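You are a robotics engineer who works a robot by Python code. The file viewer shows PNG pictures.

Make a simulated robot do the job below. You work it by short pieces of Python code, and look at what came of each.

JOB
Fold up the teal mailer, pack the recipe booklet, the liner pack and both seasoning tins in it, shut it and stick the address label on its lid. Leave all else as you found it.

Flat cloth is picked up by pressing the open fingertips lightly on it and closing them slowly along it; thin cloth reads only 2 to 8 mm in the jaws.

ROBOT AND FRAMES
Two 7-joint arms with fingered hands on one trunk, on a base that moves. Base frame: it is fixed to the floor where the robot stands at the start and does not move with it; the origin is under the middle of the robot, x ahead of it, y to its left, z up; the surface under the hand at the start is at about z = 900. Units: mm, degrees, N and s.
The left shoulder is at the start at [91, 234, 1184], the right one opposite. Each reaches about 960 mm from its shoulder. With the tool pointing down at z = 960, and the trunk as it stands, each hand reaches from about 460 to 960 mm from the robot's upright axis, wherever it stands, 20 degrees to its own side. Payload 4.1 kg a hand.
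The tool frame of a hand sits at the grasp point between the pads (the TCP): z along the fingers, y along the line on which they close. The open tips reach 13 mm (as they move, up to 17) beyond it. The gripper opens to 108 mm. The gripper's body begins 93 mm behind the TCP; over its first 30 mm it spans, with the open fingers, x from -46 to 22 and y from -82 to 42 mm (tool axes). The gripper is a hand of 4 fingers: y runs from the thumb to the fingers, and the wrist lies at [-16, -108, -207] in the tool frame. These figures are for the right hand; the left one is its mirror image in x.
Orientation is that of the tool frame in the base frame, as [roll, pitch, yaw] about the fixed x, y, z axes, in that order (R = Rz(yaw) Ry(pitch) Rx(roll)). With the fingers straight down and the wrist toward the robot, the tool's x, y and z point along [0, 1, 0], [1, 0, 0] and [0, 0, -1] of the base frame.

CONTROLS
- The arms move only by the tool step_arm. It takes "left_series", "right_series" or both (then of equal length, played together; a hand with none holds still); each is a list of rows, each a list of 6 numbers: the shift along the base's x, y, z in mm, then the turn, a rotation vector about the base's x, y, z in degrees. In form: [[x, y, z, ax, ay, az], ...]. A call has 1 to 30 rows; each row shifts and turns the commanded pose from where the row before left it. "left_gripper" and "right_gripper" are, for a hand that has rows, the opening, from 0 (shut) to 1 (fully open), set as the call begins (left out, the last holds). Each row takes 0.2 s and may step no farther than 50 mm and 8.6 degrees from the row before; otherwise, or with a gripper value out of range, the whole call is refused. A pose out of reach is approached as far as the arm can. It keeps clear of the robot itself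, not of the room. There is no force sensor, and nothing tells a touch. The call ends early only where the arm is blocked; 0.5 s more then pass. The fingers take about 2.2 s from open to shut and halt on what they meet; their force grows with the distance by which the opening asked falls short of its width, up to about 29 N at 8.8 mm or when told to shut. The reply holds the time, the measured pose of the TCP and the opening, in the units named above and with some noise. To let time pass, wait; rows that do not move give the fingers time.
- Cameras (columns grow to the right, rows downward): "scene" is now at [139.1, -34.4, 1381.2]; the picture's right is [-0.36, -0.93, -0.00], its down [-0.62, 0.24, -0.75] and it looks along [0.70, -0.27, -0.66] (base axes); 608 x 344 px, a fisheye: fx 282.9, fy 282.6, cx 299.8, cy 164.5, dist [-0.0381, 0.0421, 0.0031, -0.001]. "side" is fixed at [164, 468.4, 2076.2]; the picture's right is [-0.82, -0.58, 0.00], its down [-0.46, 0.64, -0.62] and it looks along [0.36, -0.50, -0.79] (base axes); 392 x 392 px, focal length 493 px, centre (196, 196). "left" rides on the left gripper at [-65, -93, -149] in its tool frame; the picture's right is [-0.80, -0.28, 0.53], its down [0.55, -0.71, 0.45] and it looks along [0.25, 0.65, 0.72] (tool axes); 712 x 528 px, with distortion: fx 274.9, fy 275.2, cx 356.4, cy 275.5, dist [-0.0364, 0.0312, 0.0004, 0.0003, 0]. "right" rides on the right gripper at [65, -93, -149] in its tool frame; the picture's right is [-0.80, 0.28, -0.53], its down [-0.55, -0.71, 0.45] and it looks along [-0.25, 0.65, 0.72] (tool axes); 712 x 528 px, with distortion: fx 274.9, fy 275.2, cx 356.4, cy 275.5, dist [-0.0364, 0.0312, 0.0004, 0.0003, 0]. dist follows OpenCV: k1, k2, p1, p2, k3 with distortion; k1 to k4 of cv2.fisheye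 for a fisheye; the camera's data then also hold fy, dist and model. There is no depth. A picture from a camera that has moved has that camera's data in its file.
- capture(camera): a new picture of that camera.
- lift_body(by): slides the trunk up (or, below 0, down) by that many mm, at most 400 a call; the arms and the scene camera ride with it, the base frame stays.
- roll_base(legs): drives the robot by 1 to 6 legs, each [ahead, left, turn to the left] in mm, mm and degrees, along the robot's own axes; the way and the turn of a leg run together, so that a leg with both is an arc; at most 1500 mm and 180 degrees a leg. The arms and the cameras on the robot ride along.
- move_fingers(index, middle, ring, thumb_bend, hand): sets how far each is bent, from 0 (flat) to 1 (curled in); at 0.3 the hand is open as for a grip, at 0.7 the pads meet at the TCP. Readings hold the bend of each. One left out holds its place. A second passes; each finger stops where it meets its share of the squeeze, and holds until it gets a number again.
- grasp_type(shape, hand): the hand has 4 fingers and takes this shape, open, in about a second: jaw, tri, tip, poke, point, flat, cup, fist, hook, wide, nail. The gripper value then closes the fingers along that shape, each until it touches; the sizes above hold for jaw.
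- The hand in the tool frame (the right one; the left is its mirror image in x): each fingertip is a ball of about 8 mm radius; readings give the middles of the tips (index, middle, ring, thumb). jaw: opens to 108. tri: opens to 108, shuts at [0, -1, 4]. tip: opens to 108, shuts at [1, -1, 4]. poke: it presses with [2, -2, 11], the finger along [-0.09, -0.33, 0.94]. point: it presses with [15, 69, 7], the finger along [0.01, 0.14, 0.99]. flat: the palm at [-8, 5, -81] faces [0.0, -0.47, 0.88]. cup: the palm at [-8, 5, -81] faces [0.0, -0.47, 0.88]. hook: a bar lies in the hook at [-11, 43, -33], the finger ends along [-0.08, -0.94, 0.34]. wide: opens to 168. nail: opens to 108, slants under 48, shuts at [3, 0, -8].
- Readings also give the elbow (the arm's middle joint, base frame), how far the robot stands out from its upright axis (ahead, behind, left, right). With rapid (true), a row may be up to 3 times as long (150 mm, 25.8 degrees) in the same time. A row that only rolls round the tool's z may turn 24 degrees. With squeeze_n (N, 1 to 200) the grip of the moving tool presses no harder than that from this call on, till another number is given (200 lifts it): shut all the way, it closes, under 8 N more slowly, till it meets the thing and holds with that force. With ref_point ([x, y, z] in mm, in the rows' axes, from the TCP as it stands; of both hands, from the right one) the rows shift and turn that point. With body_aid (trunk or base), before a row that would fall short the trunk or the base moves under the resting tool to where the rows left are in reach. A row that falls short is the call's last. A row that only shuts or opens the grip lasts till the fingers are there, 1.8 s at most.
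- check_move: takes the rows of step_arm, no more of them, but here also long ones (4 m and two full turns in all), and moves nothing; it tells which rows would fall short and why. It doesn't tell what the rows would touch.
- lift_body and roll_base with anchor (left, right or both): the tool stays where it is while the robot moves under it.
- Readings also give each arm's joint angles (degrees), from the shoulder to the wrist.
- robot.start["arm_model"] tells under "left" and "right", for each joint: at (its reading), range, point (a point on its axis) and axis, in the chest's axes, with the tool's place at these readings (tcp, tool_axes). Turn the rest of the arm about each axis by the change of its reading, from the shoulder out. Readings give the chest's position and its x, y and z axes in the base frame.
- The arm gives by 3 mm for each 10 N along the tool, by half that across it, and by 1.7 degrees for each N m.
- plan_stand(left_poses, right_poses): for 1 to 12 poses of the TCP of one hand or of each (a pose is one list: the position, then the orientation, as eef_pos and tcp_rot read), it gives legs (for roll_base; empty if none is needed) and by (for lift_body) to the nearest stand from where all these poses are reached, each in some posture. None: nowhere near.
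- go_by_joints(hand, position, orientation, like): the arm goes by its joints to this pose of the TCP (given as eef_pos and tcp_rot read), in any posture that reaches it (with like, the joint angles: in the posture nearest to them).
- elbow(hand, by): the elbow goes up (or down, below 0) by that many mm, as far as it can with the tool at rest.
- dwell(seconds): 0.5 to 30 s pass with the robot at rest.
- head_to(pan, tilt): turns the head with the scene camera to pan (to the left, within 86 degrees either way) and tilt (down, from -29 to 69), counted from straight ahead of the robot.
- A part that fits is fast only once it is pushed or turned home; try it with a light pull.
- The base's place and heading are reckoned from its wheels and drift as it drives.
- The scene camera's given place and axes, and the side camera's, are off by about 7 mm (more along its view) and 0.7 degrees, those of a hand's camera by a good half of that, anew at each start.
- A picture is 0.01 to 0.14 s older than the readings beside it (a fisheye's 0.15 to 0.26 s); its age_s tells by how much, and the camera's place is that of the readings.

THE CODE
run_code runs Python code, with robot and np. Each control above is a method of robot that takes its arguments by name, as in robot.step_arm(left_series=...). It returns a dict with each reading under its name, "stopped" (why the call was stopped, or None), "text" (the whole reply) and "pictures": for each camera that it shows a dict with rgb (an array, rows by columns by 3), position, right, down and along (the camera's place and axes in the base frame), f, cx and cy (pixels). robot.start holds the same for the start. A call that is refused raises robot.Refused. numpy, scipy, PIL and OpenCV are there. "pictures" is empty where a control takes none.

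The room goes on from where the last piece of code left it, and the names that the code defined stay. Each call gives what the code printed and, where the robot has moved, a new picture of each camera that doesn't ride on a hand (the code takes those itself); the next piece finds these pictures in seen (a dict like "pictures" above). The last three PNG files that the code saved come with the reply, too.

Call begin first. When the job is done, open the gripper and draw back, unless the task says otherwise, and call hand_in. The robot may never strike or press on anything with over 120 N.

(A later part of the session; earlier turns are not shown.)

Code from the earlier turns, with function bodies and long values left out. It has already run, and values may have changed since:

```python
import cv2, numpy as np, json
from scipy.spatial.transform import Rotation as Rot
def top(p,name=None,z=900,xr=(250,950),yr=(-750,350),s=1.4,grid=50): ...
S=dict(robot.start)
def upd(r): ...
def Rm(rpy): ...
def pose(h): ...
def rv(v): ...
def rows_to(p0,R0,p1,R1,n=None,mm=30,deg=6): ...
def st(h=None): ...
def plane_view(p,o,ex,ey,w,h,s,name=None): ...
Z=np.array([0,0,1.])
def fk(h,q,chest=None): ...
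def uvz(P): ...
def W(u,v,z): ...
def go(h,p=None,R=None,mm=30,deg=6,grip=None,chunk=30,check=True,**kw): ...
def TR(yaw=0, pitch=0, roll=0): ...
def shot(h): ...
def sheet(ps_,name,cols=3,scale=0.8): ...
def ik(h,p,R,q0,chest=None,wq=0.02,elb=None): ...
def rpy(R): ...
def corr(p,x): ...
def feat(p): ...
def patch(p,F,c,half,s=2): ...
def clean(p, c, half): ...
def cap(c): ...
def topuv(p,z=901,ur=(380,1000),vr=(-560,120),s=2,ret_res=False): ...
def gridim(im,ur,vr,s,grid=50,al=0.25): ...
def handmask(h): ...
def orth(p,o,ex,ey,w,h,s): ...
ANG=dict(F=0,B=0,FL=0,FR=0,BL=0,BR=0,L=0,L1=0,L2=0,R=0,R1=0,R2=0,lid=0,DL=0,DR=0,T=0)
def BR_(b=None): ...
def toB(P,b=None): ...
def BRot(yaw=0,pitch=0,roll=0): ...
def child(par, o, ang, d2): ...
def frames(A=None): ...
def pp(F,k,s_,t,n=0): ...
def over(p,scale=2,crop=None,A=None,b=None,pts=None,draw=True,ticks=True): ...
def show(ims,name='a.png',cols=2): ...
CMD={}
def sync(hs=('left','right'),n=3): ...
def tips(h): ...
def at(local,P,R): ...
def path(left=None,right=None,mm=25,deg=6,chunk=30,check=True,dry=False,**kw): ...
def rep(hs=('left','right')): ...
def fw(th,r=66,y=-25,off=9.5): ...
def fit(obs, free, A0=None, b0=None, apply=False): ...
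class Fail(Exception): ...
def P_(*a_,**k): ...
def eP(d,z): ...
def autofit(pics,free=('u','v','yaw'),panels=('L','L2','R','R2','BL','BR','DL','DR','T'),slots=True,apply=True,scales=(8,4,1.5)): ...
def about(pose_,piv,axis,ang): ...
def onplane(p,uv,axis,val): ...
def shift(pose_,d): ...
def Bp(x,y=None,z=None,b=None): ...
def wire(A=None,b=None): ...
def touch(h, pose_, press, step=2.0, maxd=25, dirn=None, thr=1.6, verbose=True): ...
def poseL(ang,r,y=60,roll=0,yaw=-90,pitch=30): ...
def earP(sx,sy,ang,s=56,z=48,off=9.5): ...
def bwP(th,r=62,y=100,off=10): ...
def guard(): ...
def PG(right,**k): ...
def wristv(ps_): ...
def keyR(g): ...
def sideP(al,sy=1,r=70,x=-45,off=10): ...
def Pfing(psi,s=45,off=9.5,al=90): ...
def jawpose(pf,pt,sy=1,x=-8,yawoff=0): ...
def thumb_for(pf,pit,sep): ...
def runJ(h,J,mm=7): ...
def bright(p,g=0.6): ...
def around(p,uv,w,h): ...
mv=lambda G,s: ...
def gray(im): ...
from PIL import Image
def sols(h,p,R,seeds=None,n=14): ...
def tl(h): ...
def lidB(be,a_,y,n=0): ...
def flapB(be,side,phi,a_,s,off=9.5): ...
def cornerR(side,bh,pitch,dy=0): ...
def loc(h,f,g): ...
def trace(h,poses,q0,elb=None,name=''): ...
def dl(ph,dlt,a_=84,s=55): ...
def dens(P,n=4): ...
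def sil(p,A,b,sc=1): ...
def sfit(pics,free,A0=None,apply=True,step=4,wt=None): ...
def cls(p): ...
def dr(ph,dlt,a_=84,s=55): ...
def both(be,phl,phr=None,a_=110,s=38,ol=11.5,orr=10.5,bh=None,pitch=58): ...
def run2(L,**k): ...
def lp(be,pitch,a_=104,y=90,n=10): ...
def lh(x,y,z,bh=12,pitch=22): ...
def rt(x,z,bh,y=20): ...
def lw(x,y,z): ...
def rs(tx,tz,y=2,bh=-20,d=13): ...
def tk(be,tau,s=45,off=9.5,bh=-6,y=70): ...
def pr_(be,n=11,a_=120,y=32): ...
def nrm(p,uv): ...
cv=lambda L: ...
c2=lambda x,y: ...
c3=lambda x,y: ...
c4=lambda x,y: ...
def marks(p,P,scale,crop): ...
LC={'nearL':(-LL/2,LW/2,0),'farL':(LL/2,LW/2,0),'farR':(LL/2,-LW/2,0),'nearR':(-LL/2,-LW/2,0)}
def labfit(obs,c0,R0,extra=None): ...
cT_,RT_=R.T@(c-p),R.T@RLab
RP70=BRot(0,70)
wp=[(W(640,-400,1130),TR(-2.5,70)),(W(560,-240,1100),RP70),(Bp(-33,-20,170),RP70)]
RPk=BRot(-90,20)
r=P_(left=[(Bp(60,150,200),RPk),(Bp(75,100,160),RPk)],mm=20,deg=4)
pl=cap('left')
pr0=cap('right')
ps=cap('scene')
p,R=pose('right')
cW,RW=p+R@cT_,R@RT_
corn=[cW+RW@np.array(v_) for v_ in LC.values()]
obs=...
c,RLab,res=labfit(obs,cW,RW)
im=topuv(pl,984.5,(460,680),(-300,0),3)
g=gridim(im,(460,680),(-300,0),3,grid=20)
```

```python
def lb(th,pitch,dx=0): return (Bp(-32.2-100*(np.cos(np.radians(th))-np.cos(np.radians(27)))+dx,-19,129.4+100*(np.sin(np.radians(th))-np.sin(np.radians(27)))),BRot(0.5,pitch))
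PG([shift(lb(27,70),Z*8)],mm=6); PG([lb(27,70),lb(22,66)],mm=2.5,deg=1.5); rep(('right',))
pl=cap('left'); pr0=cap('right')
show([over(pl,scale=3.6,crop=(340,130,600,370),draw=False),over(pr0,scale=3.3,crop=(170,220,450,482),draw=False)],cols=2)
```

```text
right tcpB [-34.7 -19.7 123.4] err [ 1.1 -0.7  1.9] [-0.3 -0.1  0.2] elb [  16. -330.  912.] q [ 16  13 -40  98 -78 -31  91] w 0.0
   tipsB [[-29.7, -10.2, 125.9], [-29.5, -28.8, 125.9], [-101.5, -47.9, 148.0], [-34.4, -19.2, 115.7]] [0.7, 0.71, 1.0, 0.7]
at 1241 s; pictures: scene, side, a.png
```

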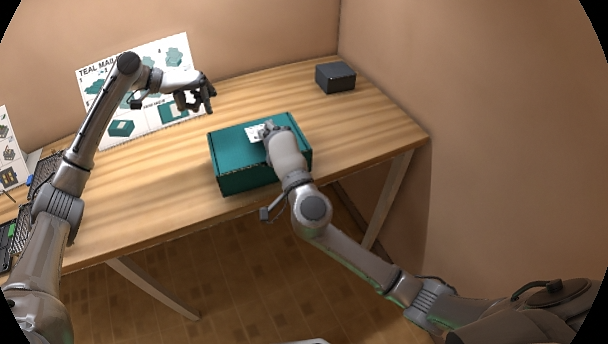

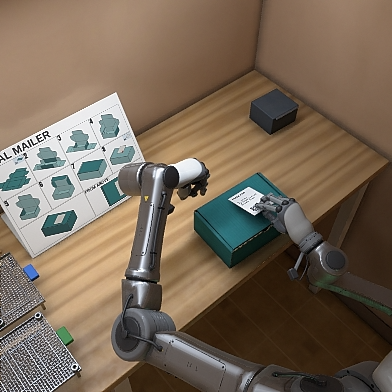

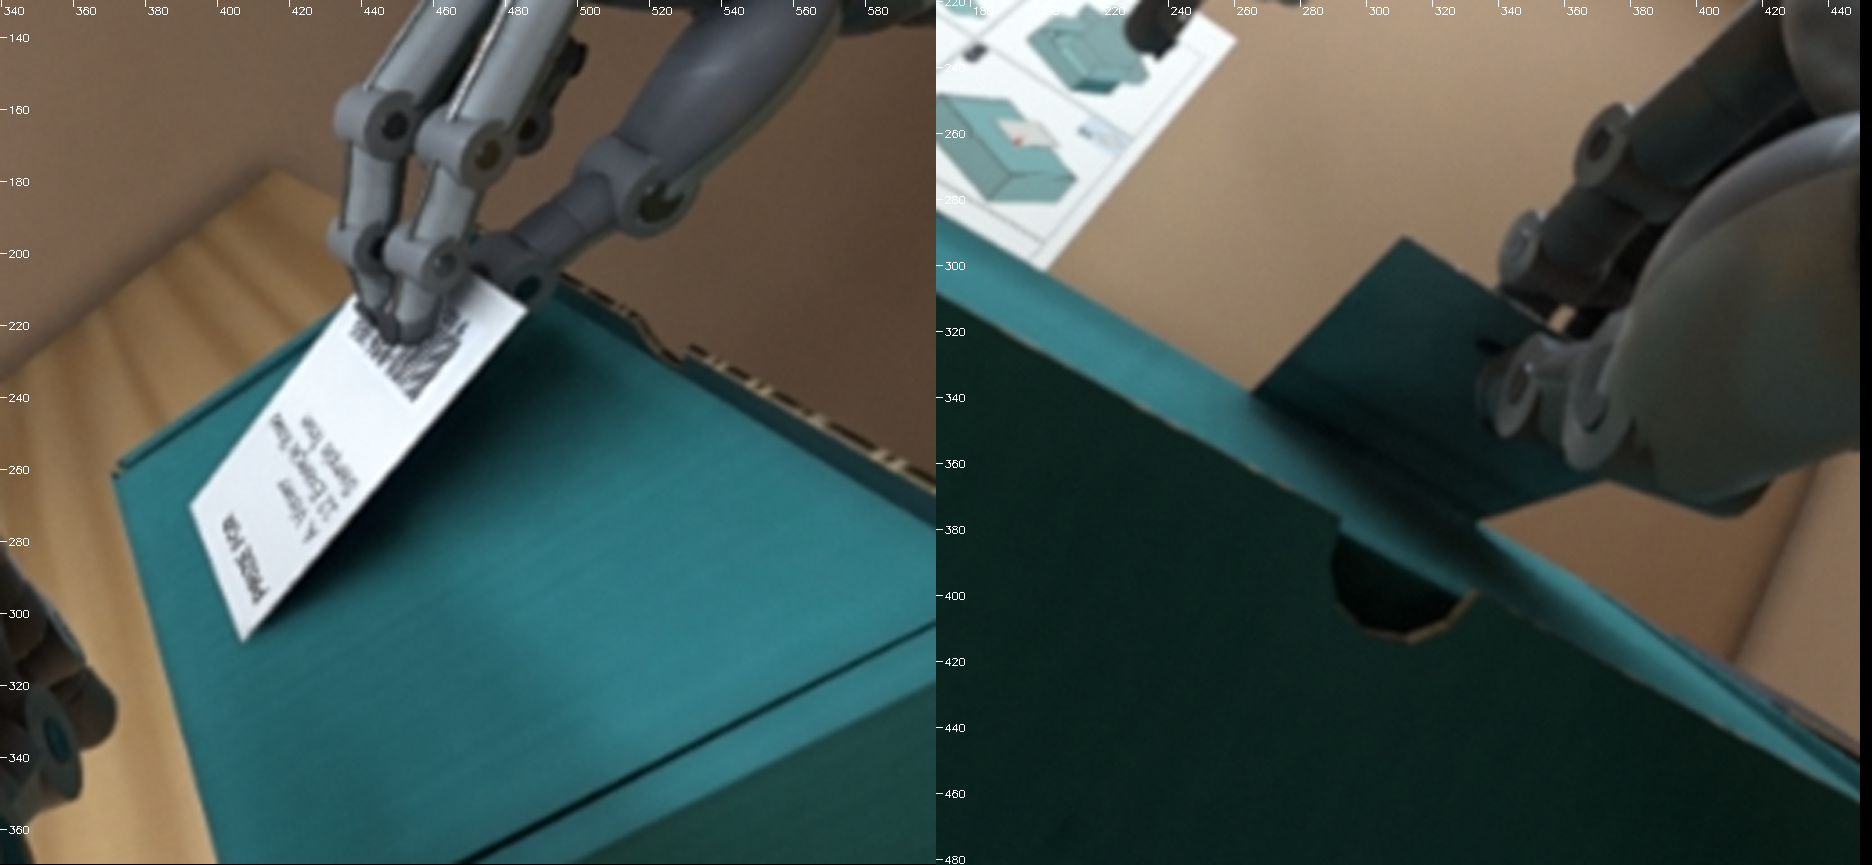

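```python
for uv in ((407.3,307.7),(392.2,269.5)): print(onplane(pl,uv,2,84))
PG([lb(16,59)],mm=2.5,deg=1.5); rep(('right',))
pk=np.array([-1.6,3,6.])
r=P_(left=[at(pk,Bp(52,20,135),RPk),at(pk,Bp(45,-19,112),RPk)],mm=12); rep(('left',))
pl=cap('left'); pr0=cap('right')
show([over(pl,scale=2.8,crop=(290,120,630,430),draw=False),over(pr0,scale=3.3,crop=(170,220,450,482),draw=False)],cols=2)
```

```text
[57.2 17.4 84. ]
[ 56.6 -62.1  84. ]
right tcpB [-39.6 -18.9 112.3] err [-0.4  0.1  0.7] [-0.2 -0.1  0.1] elb [  18. -330.  914.] q [ 16  13 -43 102 -60 -36  74] w 0.0
   tipsB [[-34.3, -9.4, 114.2], [-34.1, -28.0, 114.1], [-102.9, -46.9, 144.9], [-41.4, -17.5, 103.8]] [0.7, 0.7, 1.0, 0.7]
left tcpB [ 46.9 -15.2 117.4] err [ 0.3 -1.1  0.8] [ 0.2 -0.1 -0.3] elb [ 400.  244. 1100.] q [ 52  30 -31  85  85 -64 -34] w 0.1
   tipsB [[43.5, -16.6, 114.6], [57.1, 5.9, 164.1], [73.8, 12.3, 170.1], [41.4, 2.1, 158.7]] [0.71, 0.93, 0.95, 1.0]
at 1246 s; pictures: scene, side, a.png
```

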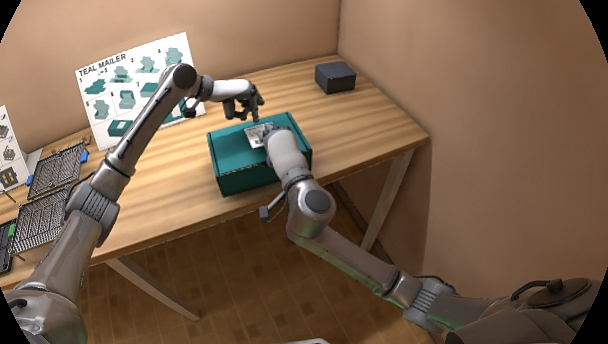

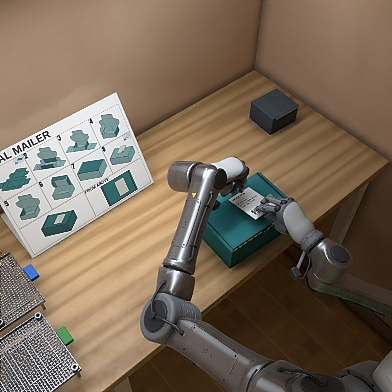

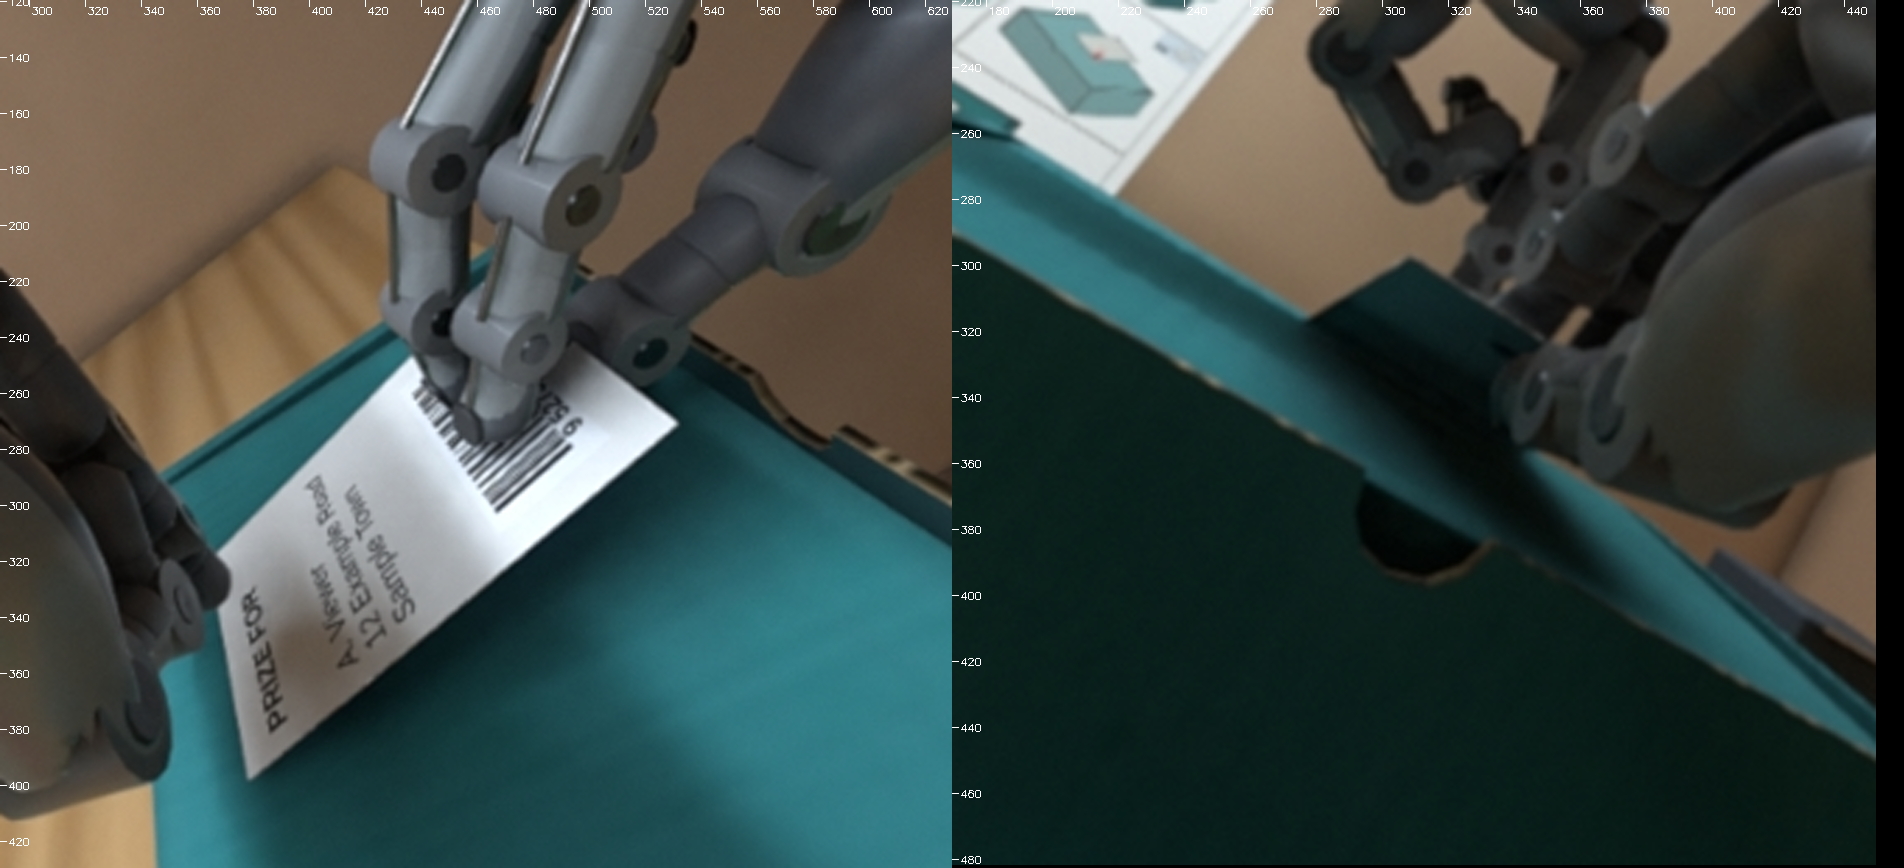

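```python
r=P_(left=[at(pk,Bp(48,-19,100),RPk),at(pk,Bp(48,-19,93.5),RPk)],mm=3); rep(('left',))
r=robot.move_fingers(index=0.55,middle=0.55,hand='right'); upd(r); rep(('right',))
pl=cap('left'); pr0=cap('right')
show([over(pl,scale=2.8,crop=(290,120,630,430),draw=False),over(pr0,scale=3.3,crop=(170,220,450,482),draw=False)],cols=2)
```

```text
left tcpB [ 49.7 -15.4  98. ] err [ 0.1 -1.3 -0.1] [ 0.2 -0.1 -0.3] elb [ 395.  244. 1090.] q [ 51  29 -31  84  85 -64 -37] w 0.1
   tipsB [[46.3, -16.7, 95.2], [59.9, 5.7, 144.7], [76.5, 12.1, 150.7], [44.2, 1.9, 139.3]] [0.71, 0.93, 0.95, 1.0]
right tcpB [-39.7 -19.4 112.2] err [-0.4 -0.4  0.6] [-0.3 -0.1  0.1] elb [  18. -330.  914.] q [ 16  13 -43 102 -60 -36  74] w 6.8
   tipsB [[-30.1, -11.1, 120.6], [-28.2, -28.7, 120.4], [-103.0, -47.3, 144.8], [-41.5, -17.9, 103.7]] [0.67, 0.66, 1.0, 0.71]
at 1249 s; pictures: scene, side, a.png
```

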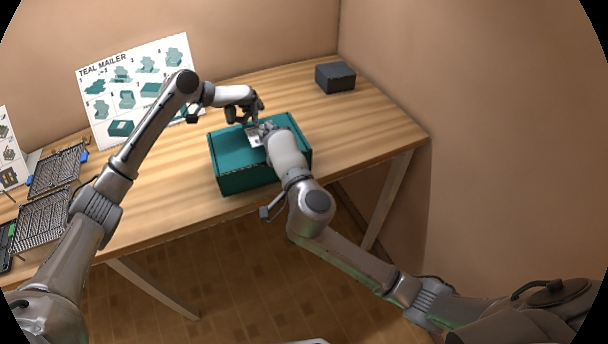

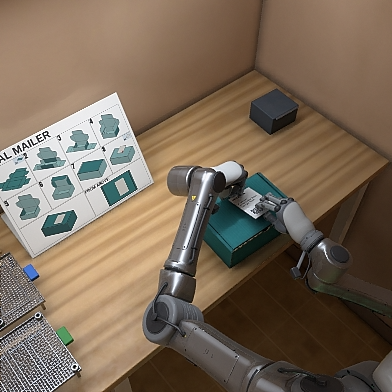

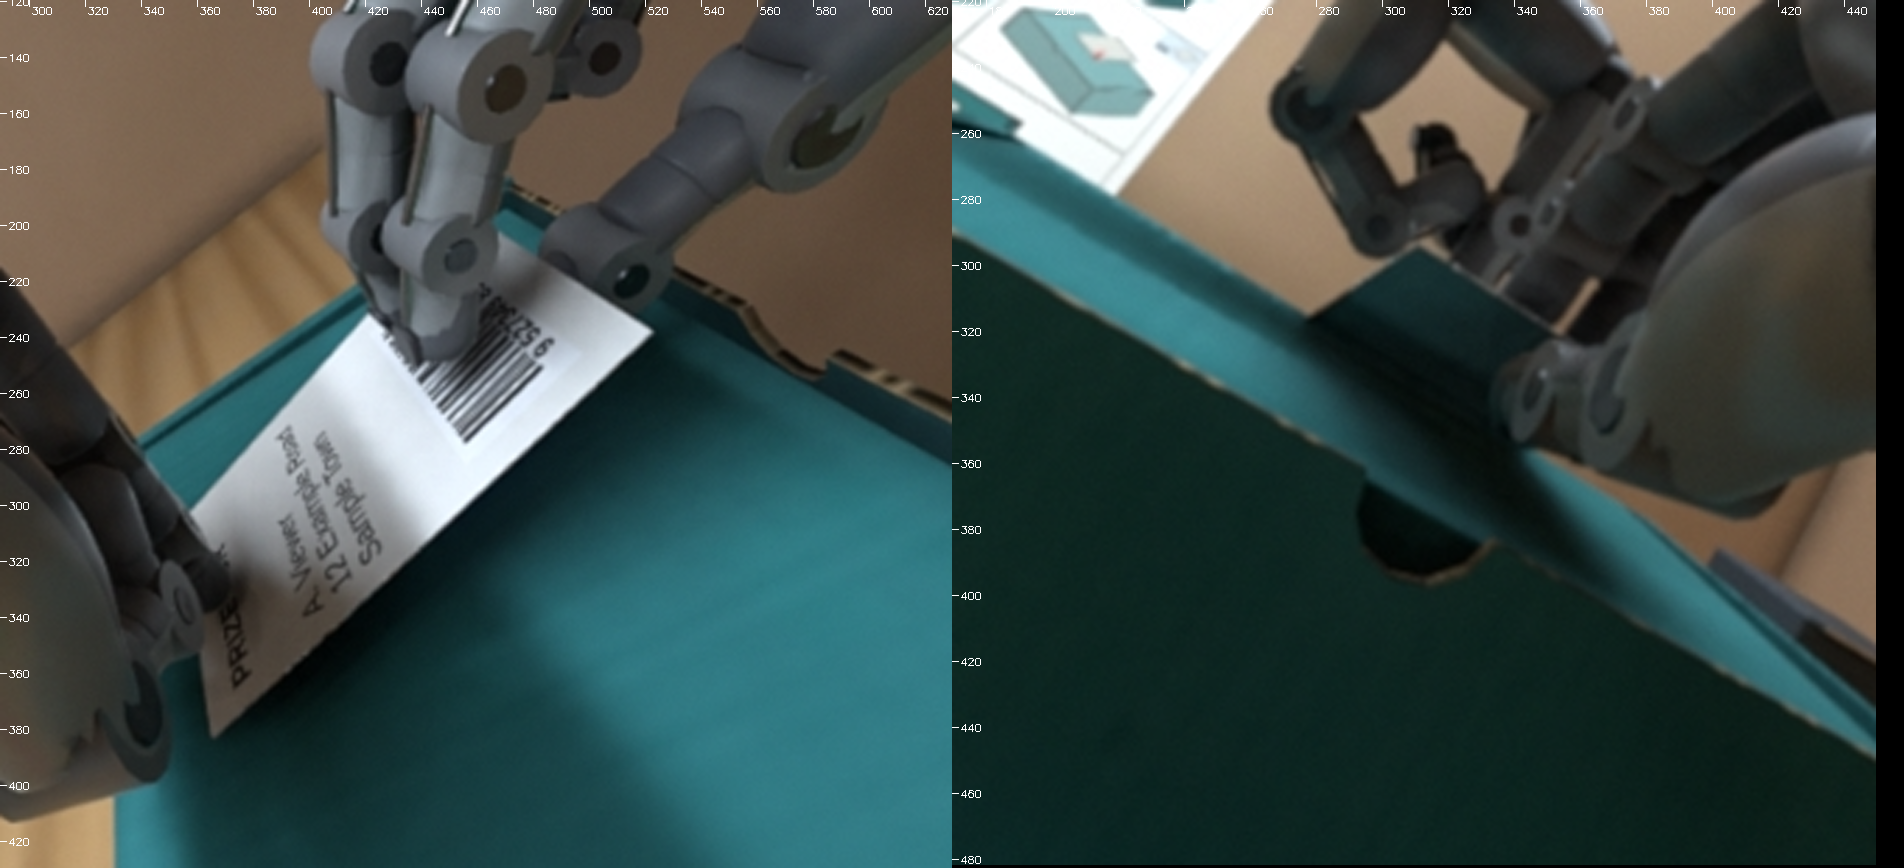

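```python
r=robot.move_fingers(index=0.5,middle=0.5,hand='right'); upd(r)
r=P_(left=[at(pk,Bp(48,-19,91),RPk)],mm=2); rep(('left',))
PG([(Bp(-41,-19,104.5),BRot(0.5,52))],mm=2,deg=1.5); rep(('right',))
r=P_(left=[at(pk,Bp(48,-19,90),RPk)],mm=2); rep(('left',))
pl0=cap('left')
PG([(Bp(-62,-19,104.5),BRot(0.5,52)),(Bp(-85,-19,106),BRot(0.5,52))],mm=3,deg=1.5); rep()
pl=cap('left'); pr0=cap('right')
show([over(pl0,scale=2.8,crop=(290,120,630,430),draw=False),over(pl,scale=2.8,crop=(290,120,630,430),draw=False)],cols=2)
```

```text
left tcpB [ 50.1 -15.3  97.5] err [ 0.5 -1.2  1.9] [ 0.1 -0.  -0.3] elb [ 395.  244. 1090.] q [ 51  29 -31  83  85 -64 -37] w 0.1
   tipsB [[48.9, -17.8, 95.3], [60.3, 5.9, 144.2], [76.9, 12.3, 150.2], [44.6, 2.1, 138.7]] [0.71, 0.93, 0.95, 1.0]
right tcpB [-40.6 -21.1 106.5] err [ 0.4 -2.1  2. ] [-0.2  0.2  0.2] elb [  34. -341.  922.] q [ 19  14 -46 106 -46 -45  64] w 28.2
   tipsB [[-16.7, -11.7, 130.7], [-15.7, -30.6, 131.0], [-99.2, -49.1, 146.9], [-43.5, -20.3, 98.0]] [0.5, 0.5, 1.0, 0.72]
left tcpB [ 49.8 -15.4  96.5] err [ 0.2 -1.3  1.9] [ 0.1 -0.1 -0.3] elb [ 394.  240. 1087.] q [ 51  29 -31  83  85 -63 -37] w 0.1
   tipsB [[48.6, -17.9, 94.3], [59.9, 5.8, 143.2], [76.5, 12.3, 149.2], [44.2, 2.0, 137.7]] [0.71, 0.93, 0.95, 1.0]
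left tcpB [ 49.2 -14.9  94.9] err [-0.4 -0.7  0.3] [ 0.2 -0.2 -0.3] elb [ 394.  240. 1087.] q [ 51  29 -31  83  85 -63 -37] w 0.1
   tipsB [[46.0, -15.3, 92.1], [59.3, 6.3, 141.6], [76.0, 12.7, 147.7], [43.6, 2.5, 136.2]] [0.71, 0.93, 0.95, 1.0]
right tcpB [-83.8 -21.1 109. ] err [ 1.2 -2.1  3. ] [-0.1  0.   0.2] elb [   1. -352.  914.] q [ 15  16 -48 114 -47 -48  63] w 28.0
   tipsB [[-60.0, -11.7, 133.3], [-59.0, -30.6, 133.5], [-142.5, -49.1, 149.2], [-86.7, -20.2, 100.5]] [0.5, 0.5, 1.0, 0.72]
at 1260 s; pictures: scene, side, a.png
```

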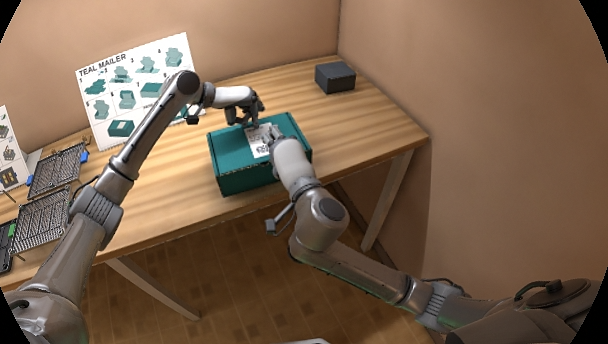

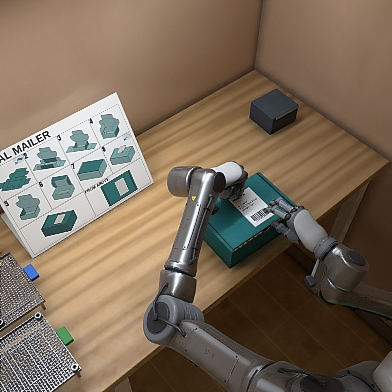

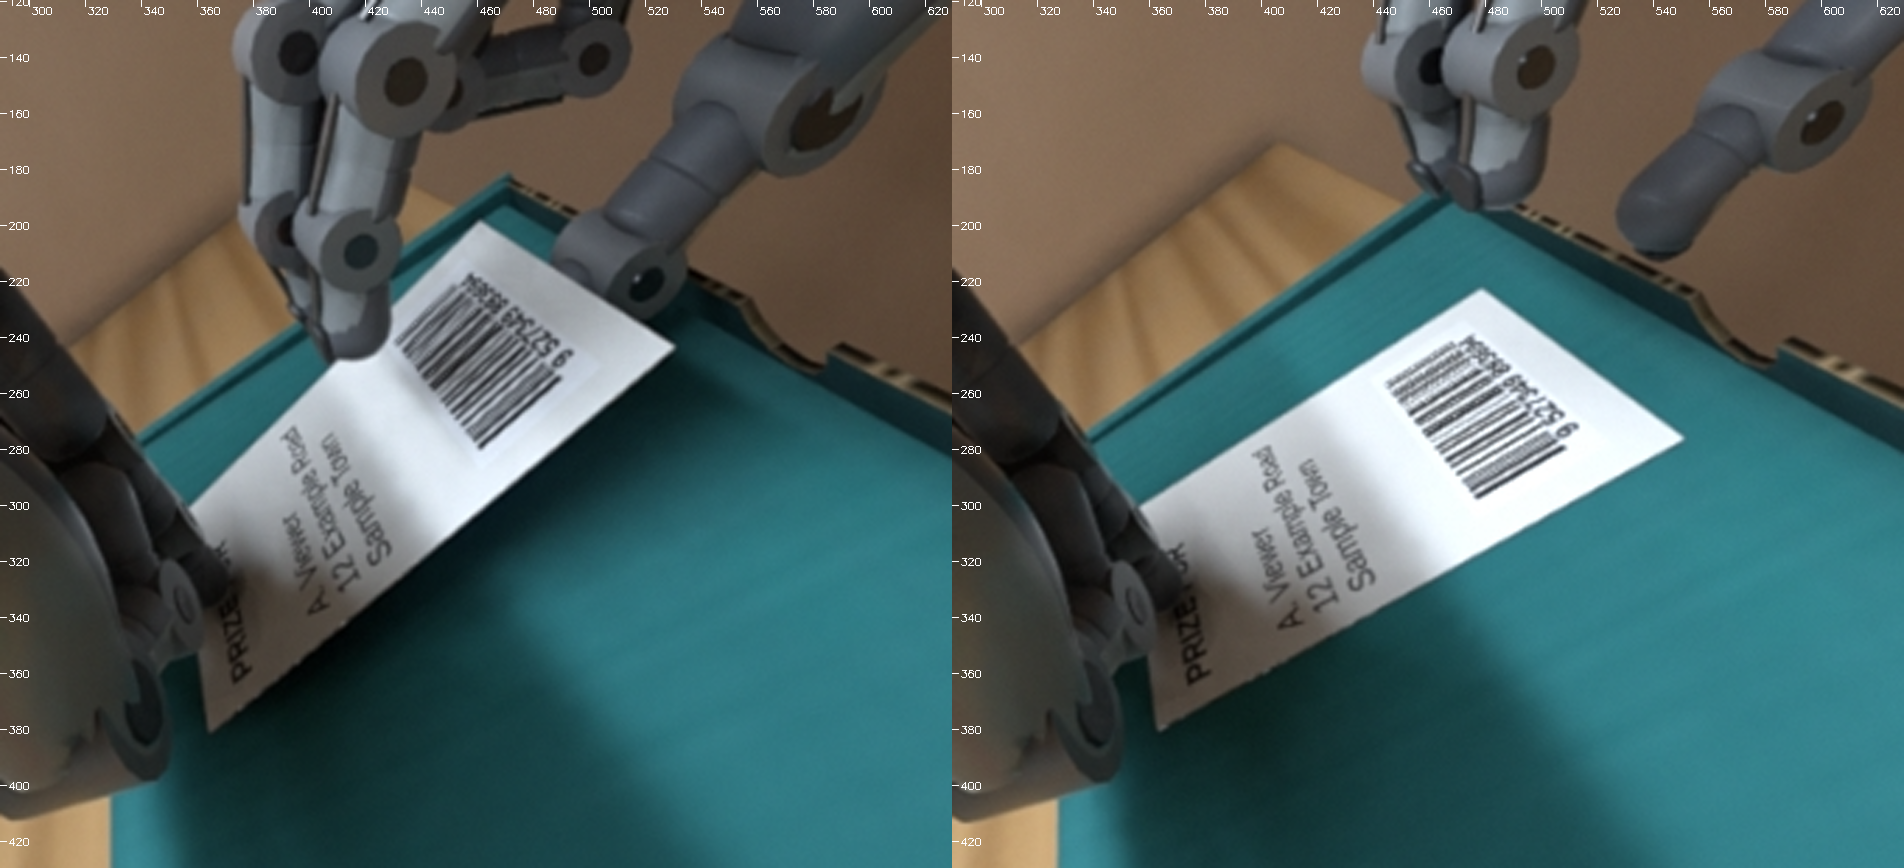

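```python
PG([(Bp(-110,-40,135),BRot(5,48)),(Bp(-90,-190,190),BRot(35,30))],mm=15,deg=3)
r=robot.grasp_type(shape='jaw',hand='right'); upd(r)
def press(x,y,z):
    P_(left=[at(pk,Bp(x,y,101),RPk)],mm=12,check=False); P_(left=[at(pk,Bp(x,y,z),RPk)],mm=4,check=False)
    upd(robot.dwell(seconds=1.0)); t,R=pose('left'); print((x,y),'tip',toB(tips('left')[0]).round(1),'lag',((t-CMD['left'][0])@BR_()).round(1))
    P_(left=[at(pk,Bp(x,y,101),RPk)],mm=6,check=False)
P_(left=[at(pk,Bp(48,-19,101),RPk)],mm=5)
press(1,-21,85)
pl=cap('left')
show([over(pl,scale=2.6,crop=(260,140,630,480),draw=False)],cols=1)
```

```text
(1, -21) tip [  1.5 -17.1  89.2] lag [0.4 0.6 2.8]
at 1273 s; pictures: scene, side, a.png
```

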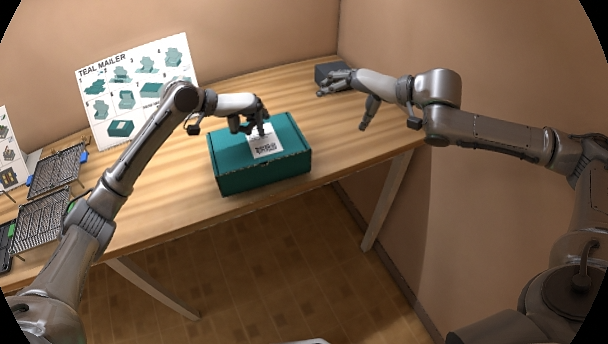

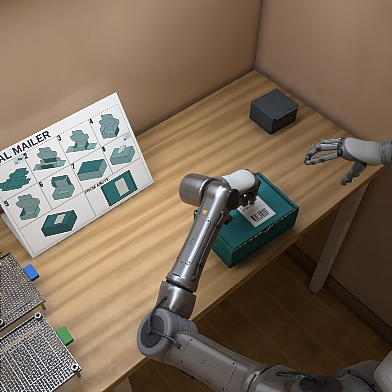

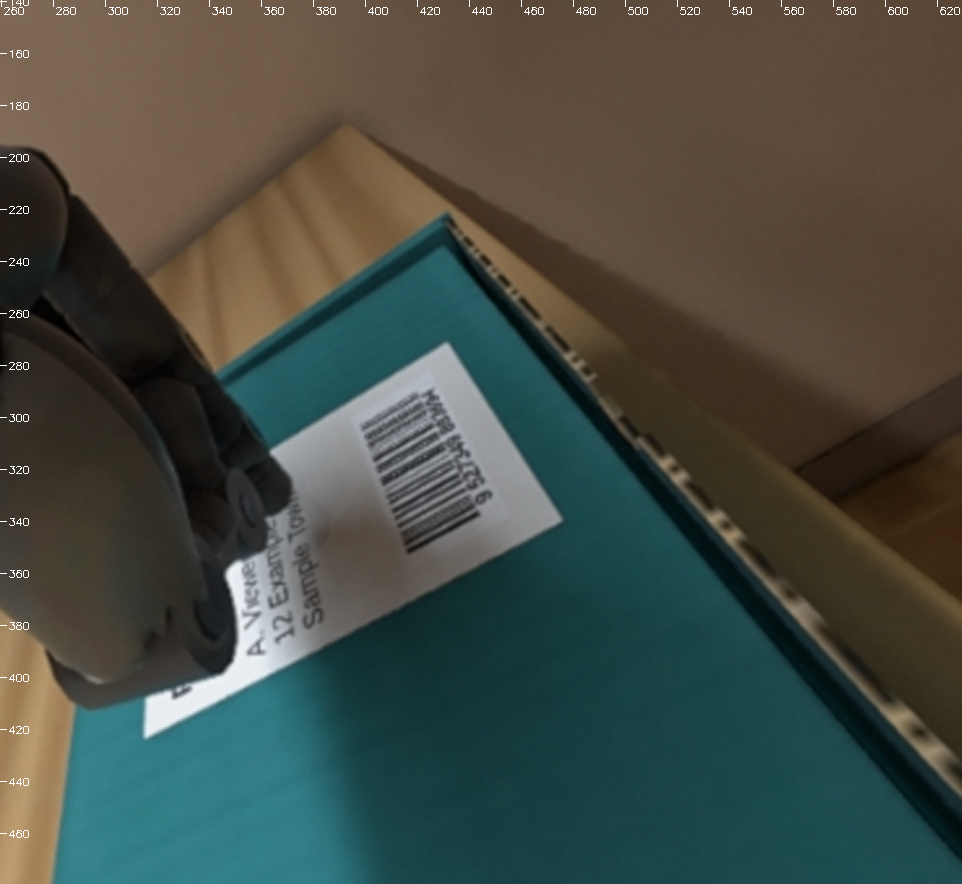

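```python
for x,y,z in [(44,4,86),(44,-22,86),(44,-49,86),(0,-49,84.5),(-43,-49,84),(-43,-22,84),(-43,4,84),(0,4,84.5),(0,-22,83)]:
    press(x,y,z)
r=P_(left=[at(pk,Bp(10,10,135),RPk),(Bp(55,110,190),BRot(-88,8))],mm=15,deg=4); rep()
pl=cap('left'); pr=cap('right'); ps=cap('scene'); pd=cap('side')
A2,b2=sfit([pl,pr,ps],('u','v','yaw'),apply=True,step=3)
im=topuv(pl,982.5,(460,680),(-300,0),3); g=gridim(im,(460,680),(-300,0),3,grid=20)
(g if isinstance(g,Image.Image) else Image.fromarray(g)).save('t.png')
show([over(pl,scale=1.35,draw=False),over(pr,scale=1.35,draw=False)],cols=2)
```

```text
(44, 4) tip [44.2  7.4 90.2] lag [ 0.5 -0.5  2.9]
(44, -22) tip [ 43.9 -19.3  92.1] lag [-0.1 -0.1  3.9]
(44, -49) tip [ 43.9 -45.   91.2] lag [ 0.5 -0.2  3.8]
(0, -49) tip [ -1.3 -45.8  90.2] lag [-0.5 -1.4  4.4]
(-43, -49) tip [-43.8 -43.9  86.8] lag [0.3 0.5 1.3]
(-43, -22) tip [-43.8 -18.6  89.2] lag [ 0.  -0.8  3. ]
(-43, 4) tip [-44.9   6.9  87.1] lag [-0.1 -1.9  1.9]
(0, 4) tip [-0.7  6.5 89.8] lag [0.9 0.2 3.9]
(0, -22) tip [ -0.5 -18.7  90. ] lag [-0.2 -0.8  5. ]
left tcpB [ 54.6 111.1 190.6] err [-0.4  1.1  0.6] [ 0.2 -0.1 -0.4] elb [ 413.  321. 1161.] q [ 56  44 -29  93  90 -78 -28] w 0.1
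   tipsB [[52.4, 109.7, 187.0], [64.4, 122.4, 240.7], [80.8, 128.0, 247.9], [48.3, 120.0, 234.3]] [0.71, 0.93, 0.95, 1.0]
right tcpB [ -91.1 -190.1  192.8] err [-1.1 -0.1  2.8] [ 0.1 -0.1  0.2] elb [   3. -612. 1239.] q [ 50  74 -60 124  46 -18  35] w 104.7
   tipsB [[-51.8, -151.0, 219.2], [-39.9, -166.2, 220.4], [-31.2, -181.7, 223.6], [-129.4, -226.0, 159.3]] [0.3, 0.3, 0.3, 0.32]
sfit {'u': 569.2, 'v': -148.9, 'yaw': -3.6}
at 1316 s; pictures: scene, side, t.png, a.png
```

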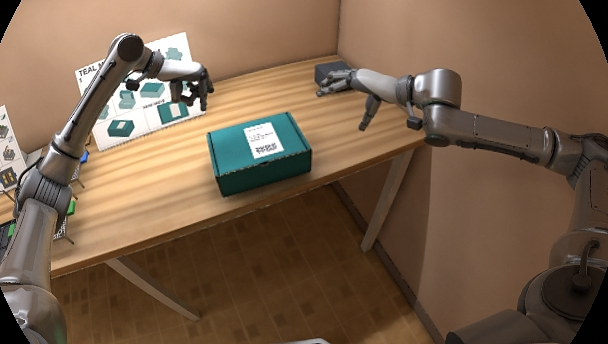

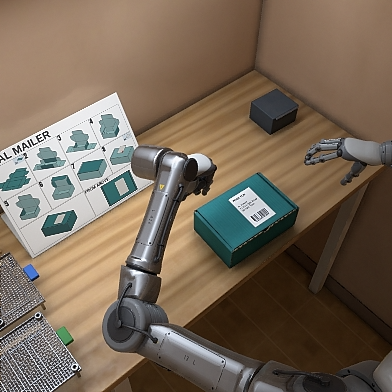

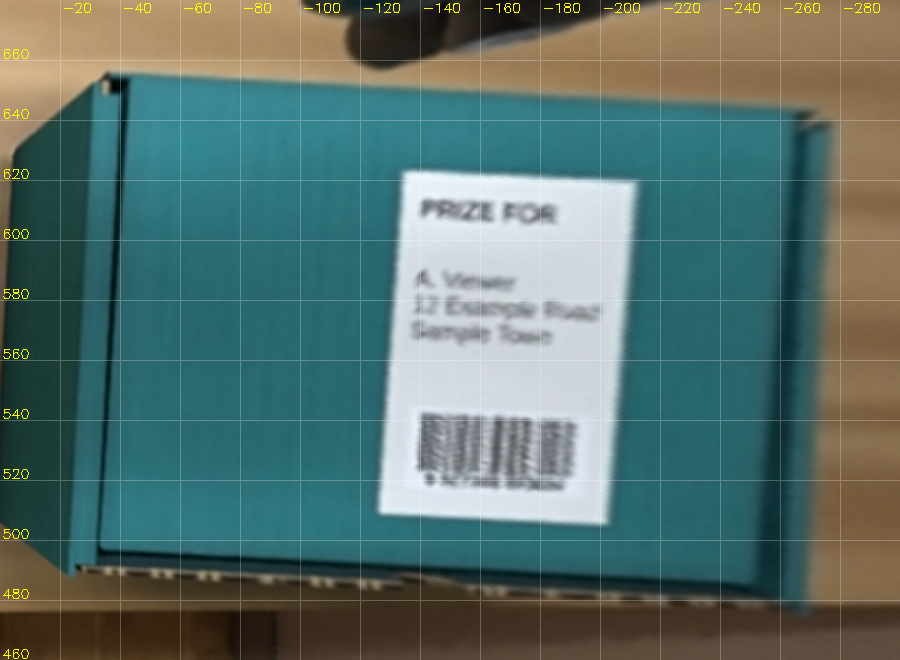

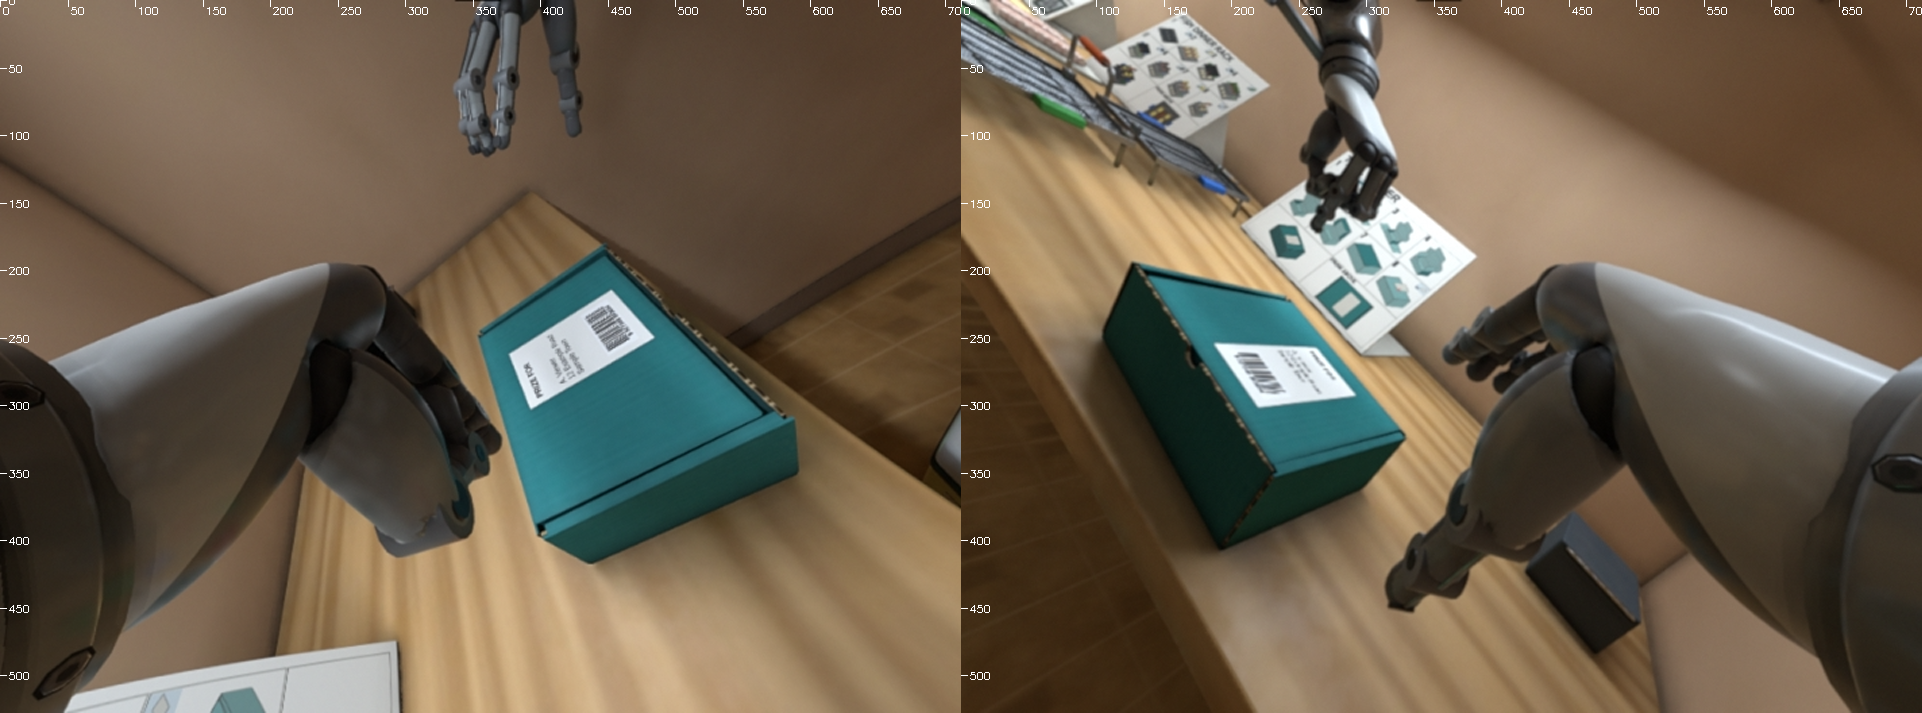

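```python
upd(robot.elbow(hand='right',by=-90)); rep(('right',))
pA=pl
view=CMD['left']
P_(left=[at(pk,Bp(10,10,135),RPk),at(pk,Bp(-20,-22,101),RPk)],mm=15,deg=4)
P_(left=[at(pk,Bp(-20,-22,85),RPk)],mm=3); rep(('left',))
P_(left=[at(pk,Bp(5,-22,86),RPk)],mm=2.5); rep(('left',))
P_(left=[at(pk,Bp(5,-22,101),RPk)],mm=5)
P_(left=[at(pk,Bp(10,10,135),RPk),view],mm=15,deg=4)
pl=cap('left')
ims=[]
for p_ in (pA,pl):
    im=topuv(p_,982.5,(460,700),(-300,0),3); g=gridim(im,(460,700),(-300,0),3,grid=20); ims.append(np.array(g))
show(ims,cols=2)
```

```text
right tcpB [ -91.3 -191.2  192.4] err [-1.4 -0.1  2.4] [ 0.1 -0.1  0.2] elb [  -1. -591. 1152.] q [ 35  63 -35 124  60 -35  15] w 104.7
   tipsB [[-52.5, -151.5, 218.8], [-40.4, -166.5, 220.0], [-31.5, -181.9, 223.2], [-129.0, -227.7, 158.9]] [0.3, 0.3, 0.3, 0.32]
left tcpB [-18.  -17.8  92.9] err [ 0.4 -0.7  3.3] [ 0.1 -0.  -0.2] elb [ 372.  274. 1063.] q [ 45  32 -34  99  78 -61 -26] w 0.1
   tipsB [[-19.8, -19.8, 90.0], [-8.2, 3.5, 139.6], [8.3, 10.3, 145.6], [-24.2, 0.1, 133.7]] [0.71, 0.93, 0.95, 1.0]
left tcpB [  6.3 -18.8  93.4] err [-0.2 -1.7  2.8] [ 0.1  0.1 -0.2] elb [ 383.  263. 1074.] q [ 47  31 -33  93  81 -61 -30] w 0.1
   tipsB [[4.3, -22.0, 90.2], [16.3, 2.6, 140.0], [32.8, 9.3, 146.0], [0.2, -0.9, 134.2]] [0.71, 0.93, 0.95, 1.0]
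at 1328 s; pictures: scene, side, a.png
```

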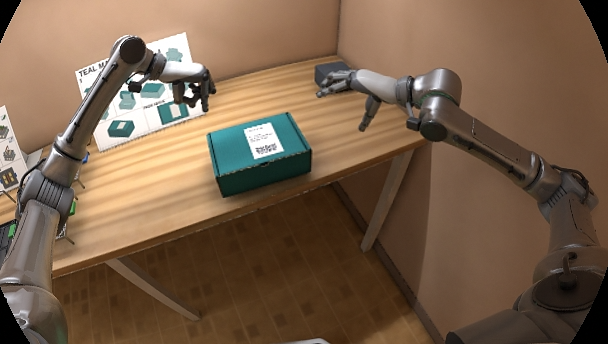

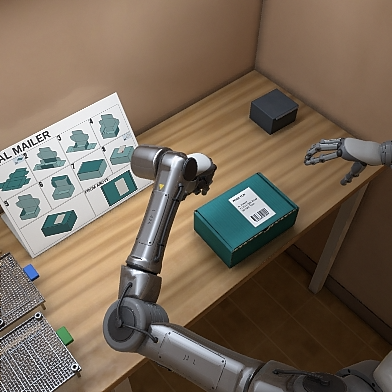

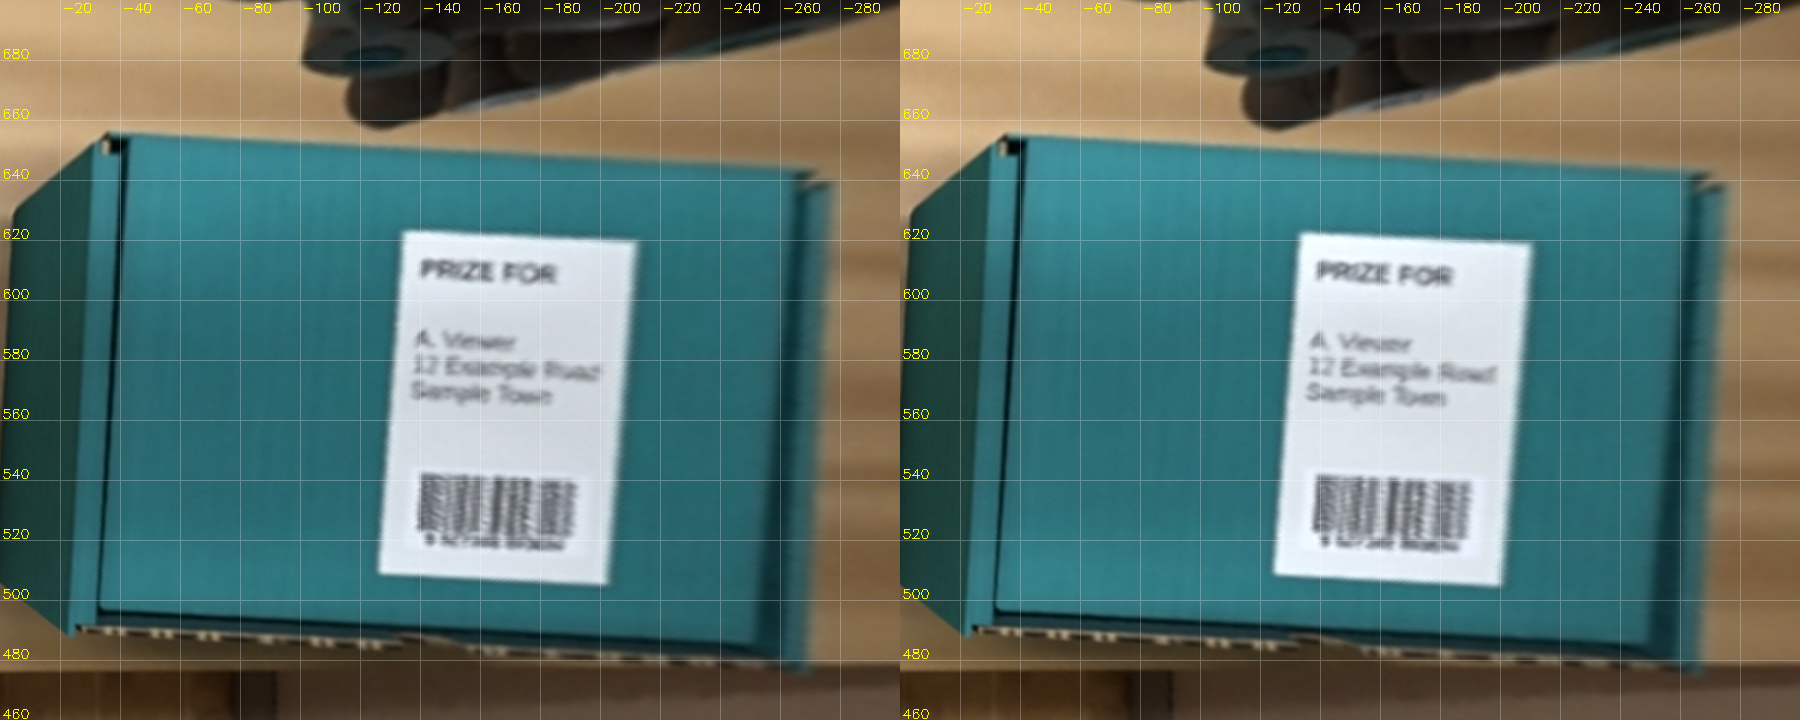

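```python
r=robot.grasp_type(shape='jaw',hand='left')
try:
    upd(r)
except Exception as e: print(e)
rep()
print(r['text'])
```

```text
left tcpB [ 51.8 111.4 190.7] err [1.1 0.4 0.7] [-0.2  0.1 -0.5] elb [ 413.  323. 1162.] q [ 56  44 -28  92  90 -78 -28] w 101.9
   tipsB [[46.1, 51.2, 195.3], [64.1, 58.3, 194.3], [81.8, 57.7, 196.5], [56.3, 169.5, 179.2]] [0.31, 0.36, 0.35, 0.31]
right tcpB [ -91.  -191.1  192.8] err [-1.2 -0.   2.8] [0.1 0.  0.2] elb [   0. -594. 1150.] q [ 35  64 -36 124  60 -35  15] w 104.7
   tipsB [[-52.2, -151.4, 219.1], [-40.1, -166.4, 220.3], [-31.2, -181.7, 223.5], [-128.8, -227.6, 159.4]] [0.3, 0.3, 0.3, 0.32]
t: 1329.1
left_eef_pos: [598.3, -194.7, 1091.1]
left_tcp_rot: [171.8, 0.1, -15.5]
left_grip_width: 101.9
left_shape: jaw
left_bend: [0.31, 0.36, 0.35, 0.31]
left_fingertips: [[-8.2, 60.0, 4.0], [10.1, 53.5, 4.1], [27.8, 55.2, 2.0], [6.9, -58.9, 3.1]]
left_joint angles: [55.7, 44.1, -28.5, 92.3, 90.0, -77.8, -27.8]
left_elbow: [479.7, 210.7, 1161.6]
right_eef_pos: [369.6, -438.8, 1093.2]
right_tcp_rot: [150.0, -0.1, 108.2]
right_grip_width: 104.7
right_shape: jaw
right_bend: [0.3, 0.3, 0.3, 0.32]
right_fingertips: [[9.3, 60.6, 4.6], [-10.0, 62.0, 4.0], [-27.6, 62.0, 0.3], [-7.3, -61.8, 2.9]]
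right_joint angles: [35.4, 63.5, -35.5, 124.5, 60.2, -34.8, 15.0]
right_elbow: [-146.4, -576.0, 1149.9]
trunk travel left (down, up): [-777.0, 163.0]
robot x, y, heading: [-86.6, 35.5, -31.5]
stands out: [760.0, 289.0, 525.0, 633.0]
chest position: [-81.8, 31.6, 1270.7]
chest axes: [[0.8548, -0.519, -0.0043], [0.519, 0.8548, 0.0004], [0.0035, -0.0026, 1.0]]
head pan, tilt: [-8.0, 47.1]
at 1329 s; pictures: scene, side
```

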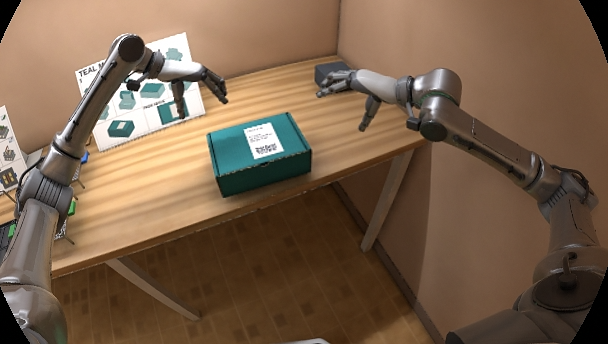

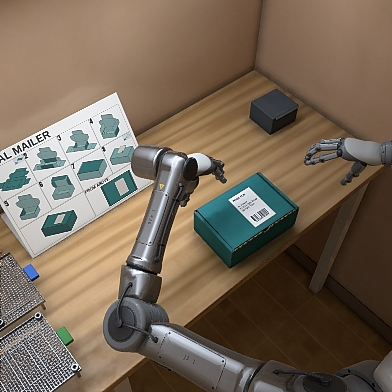

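```python
P_(left=[(W(560,150,1130),TR(-70,10))])
rep()
r=robot.dwell(seconds=5)
p=robot.capture(camera='scene')['pictures']['scene']
q=robot.capture(camera='side')['pictures']['side']
from PIL import Image
a=Image.fromarray(np.asarray(p['rgb']).astype('uint8')).crop((180,85,340,215)).resize((800,650),Image.LANCZOS)
b=Image.fromarray(np.asarray(q['rgb']).astype('uint8')).crop((175,155,315,285)).resize((700,650),Image.LANCZOS)
c=Image.new('RGB',(1500,650)); c.paste(a,(0,0)); c.paste(b,(800,0)); c.save('final.png')
```

```text
left tcpB [-25.5 297.3 229. ] err [ 2.3 -0.4 -0.6] [ 0.2 -0.4 -0.5] elb [ 294.  504. 1184.] q [ 30  70  -8 119  93 -69 -10] w 104.0
   tipsB [[-10.6, 237.0, 235.0], [5.9, 244.4, 235.9], [24.2, 251.6, 239.8], [-42.9, 355.2, 216.6]] [0.3, 0.3, 0.3, 0.32]
right tcpB [ -91.5 -190.1  193.1] err [-1.7  1.   3.1] [-0.   0.   0.2] elb [   0. -594. 1150.] q [ 36  63 -36 124  60 -35  15] w 104.7
   tipsB [[-52.7, -150.3, 219.4], [-40.6, -165.4, 220.6], [-31.7, -180.7, 223.8], [-129.3, -226.7, 159.7]] [0.3, 0.3, 0.3, 0.32]
at 1337 s; pictures: scene, side, final.png
```

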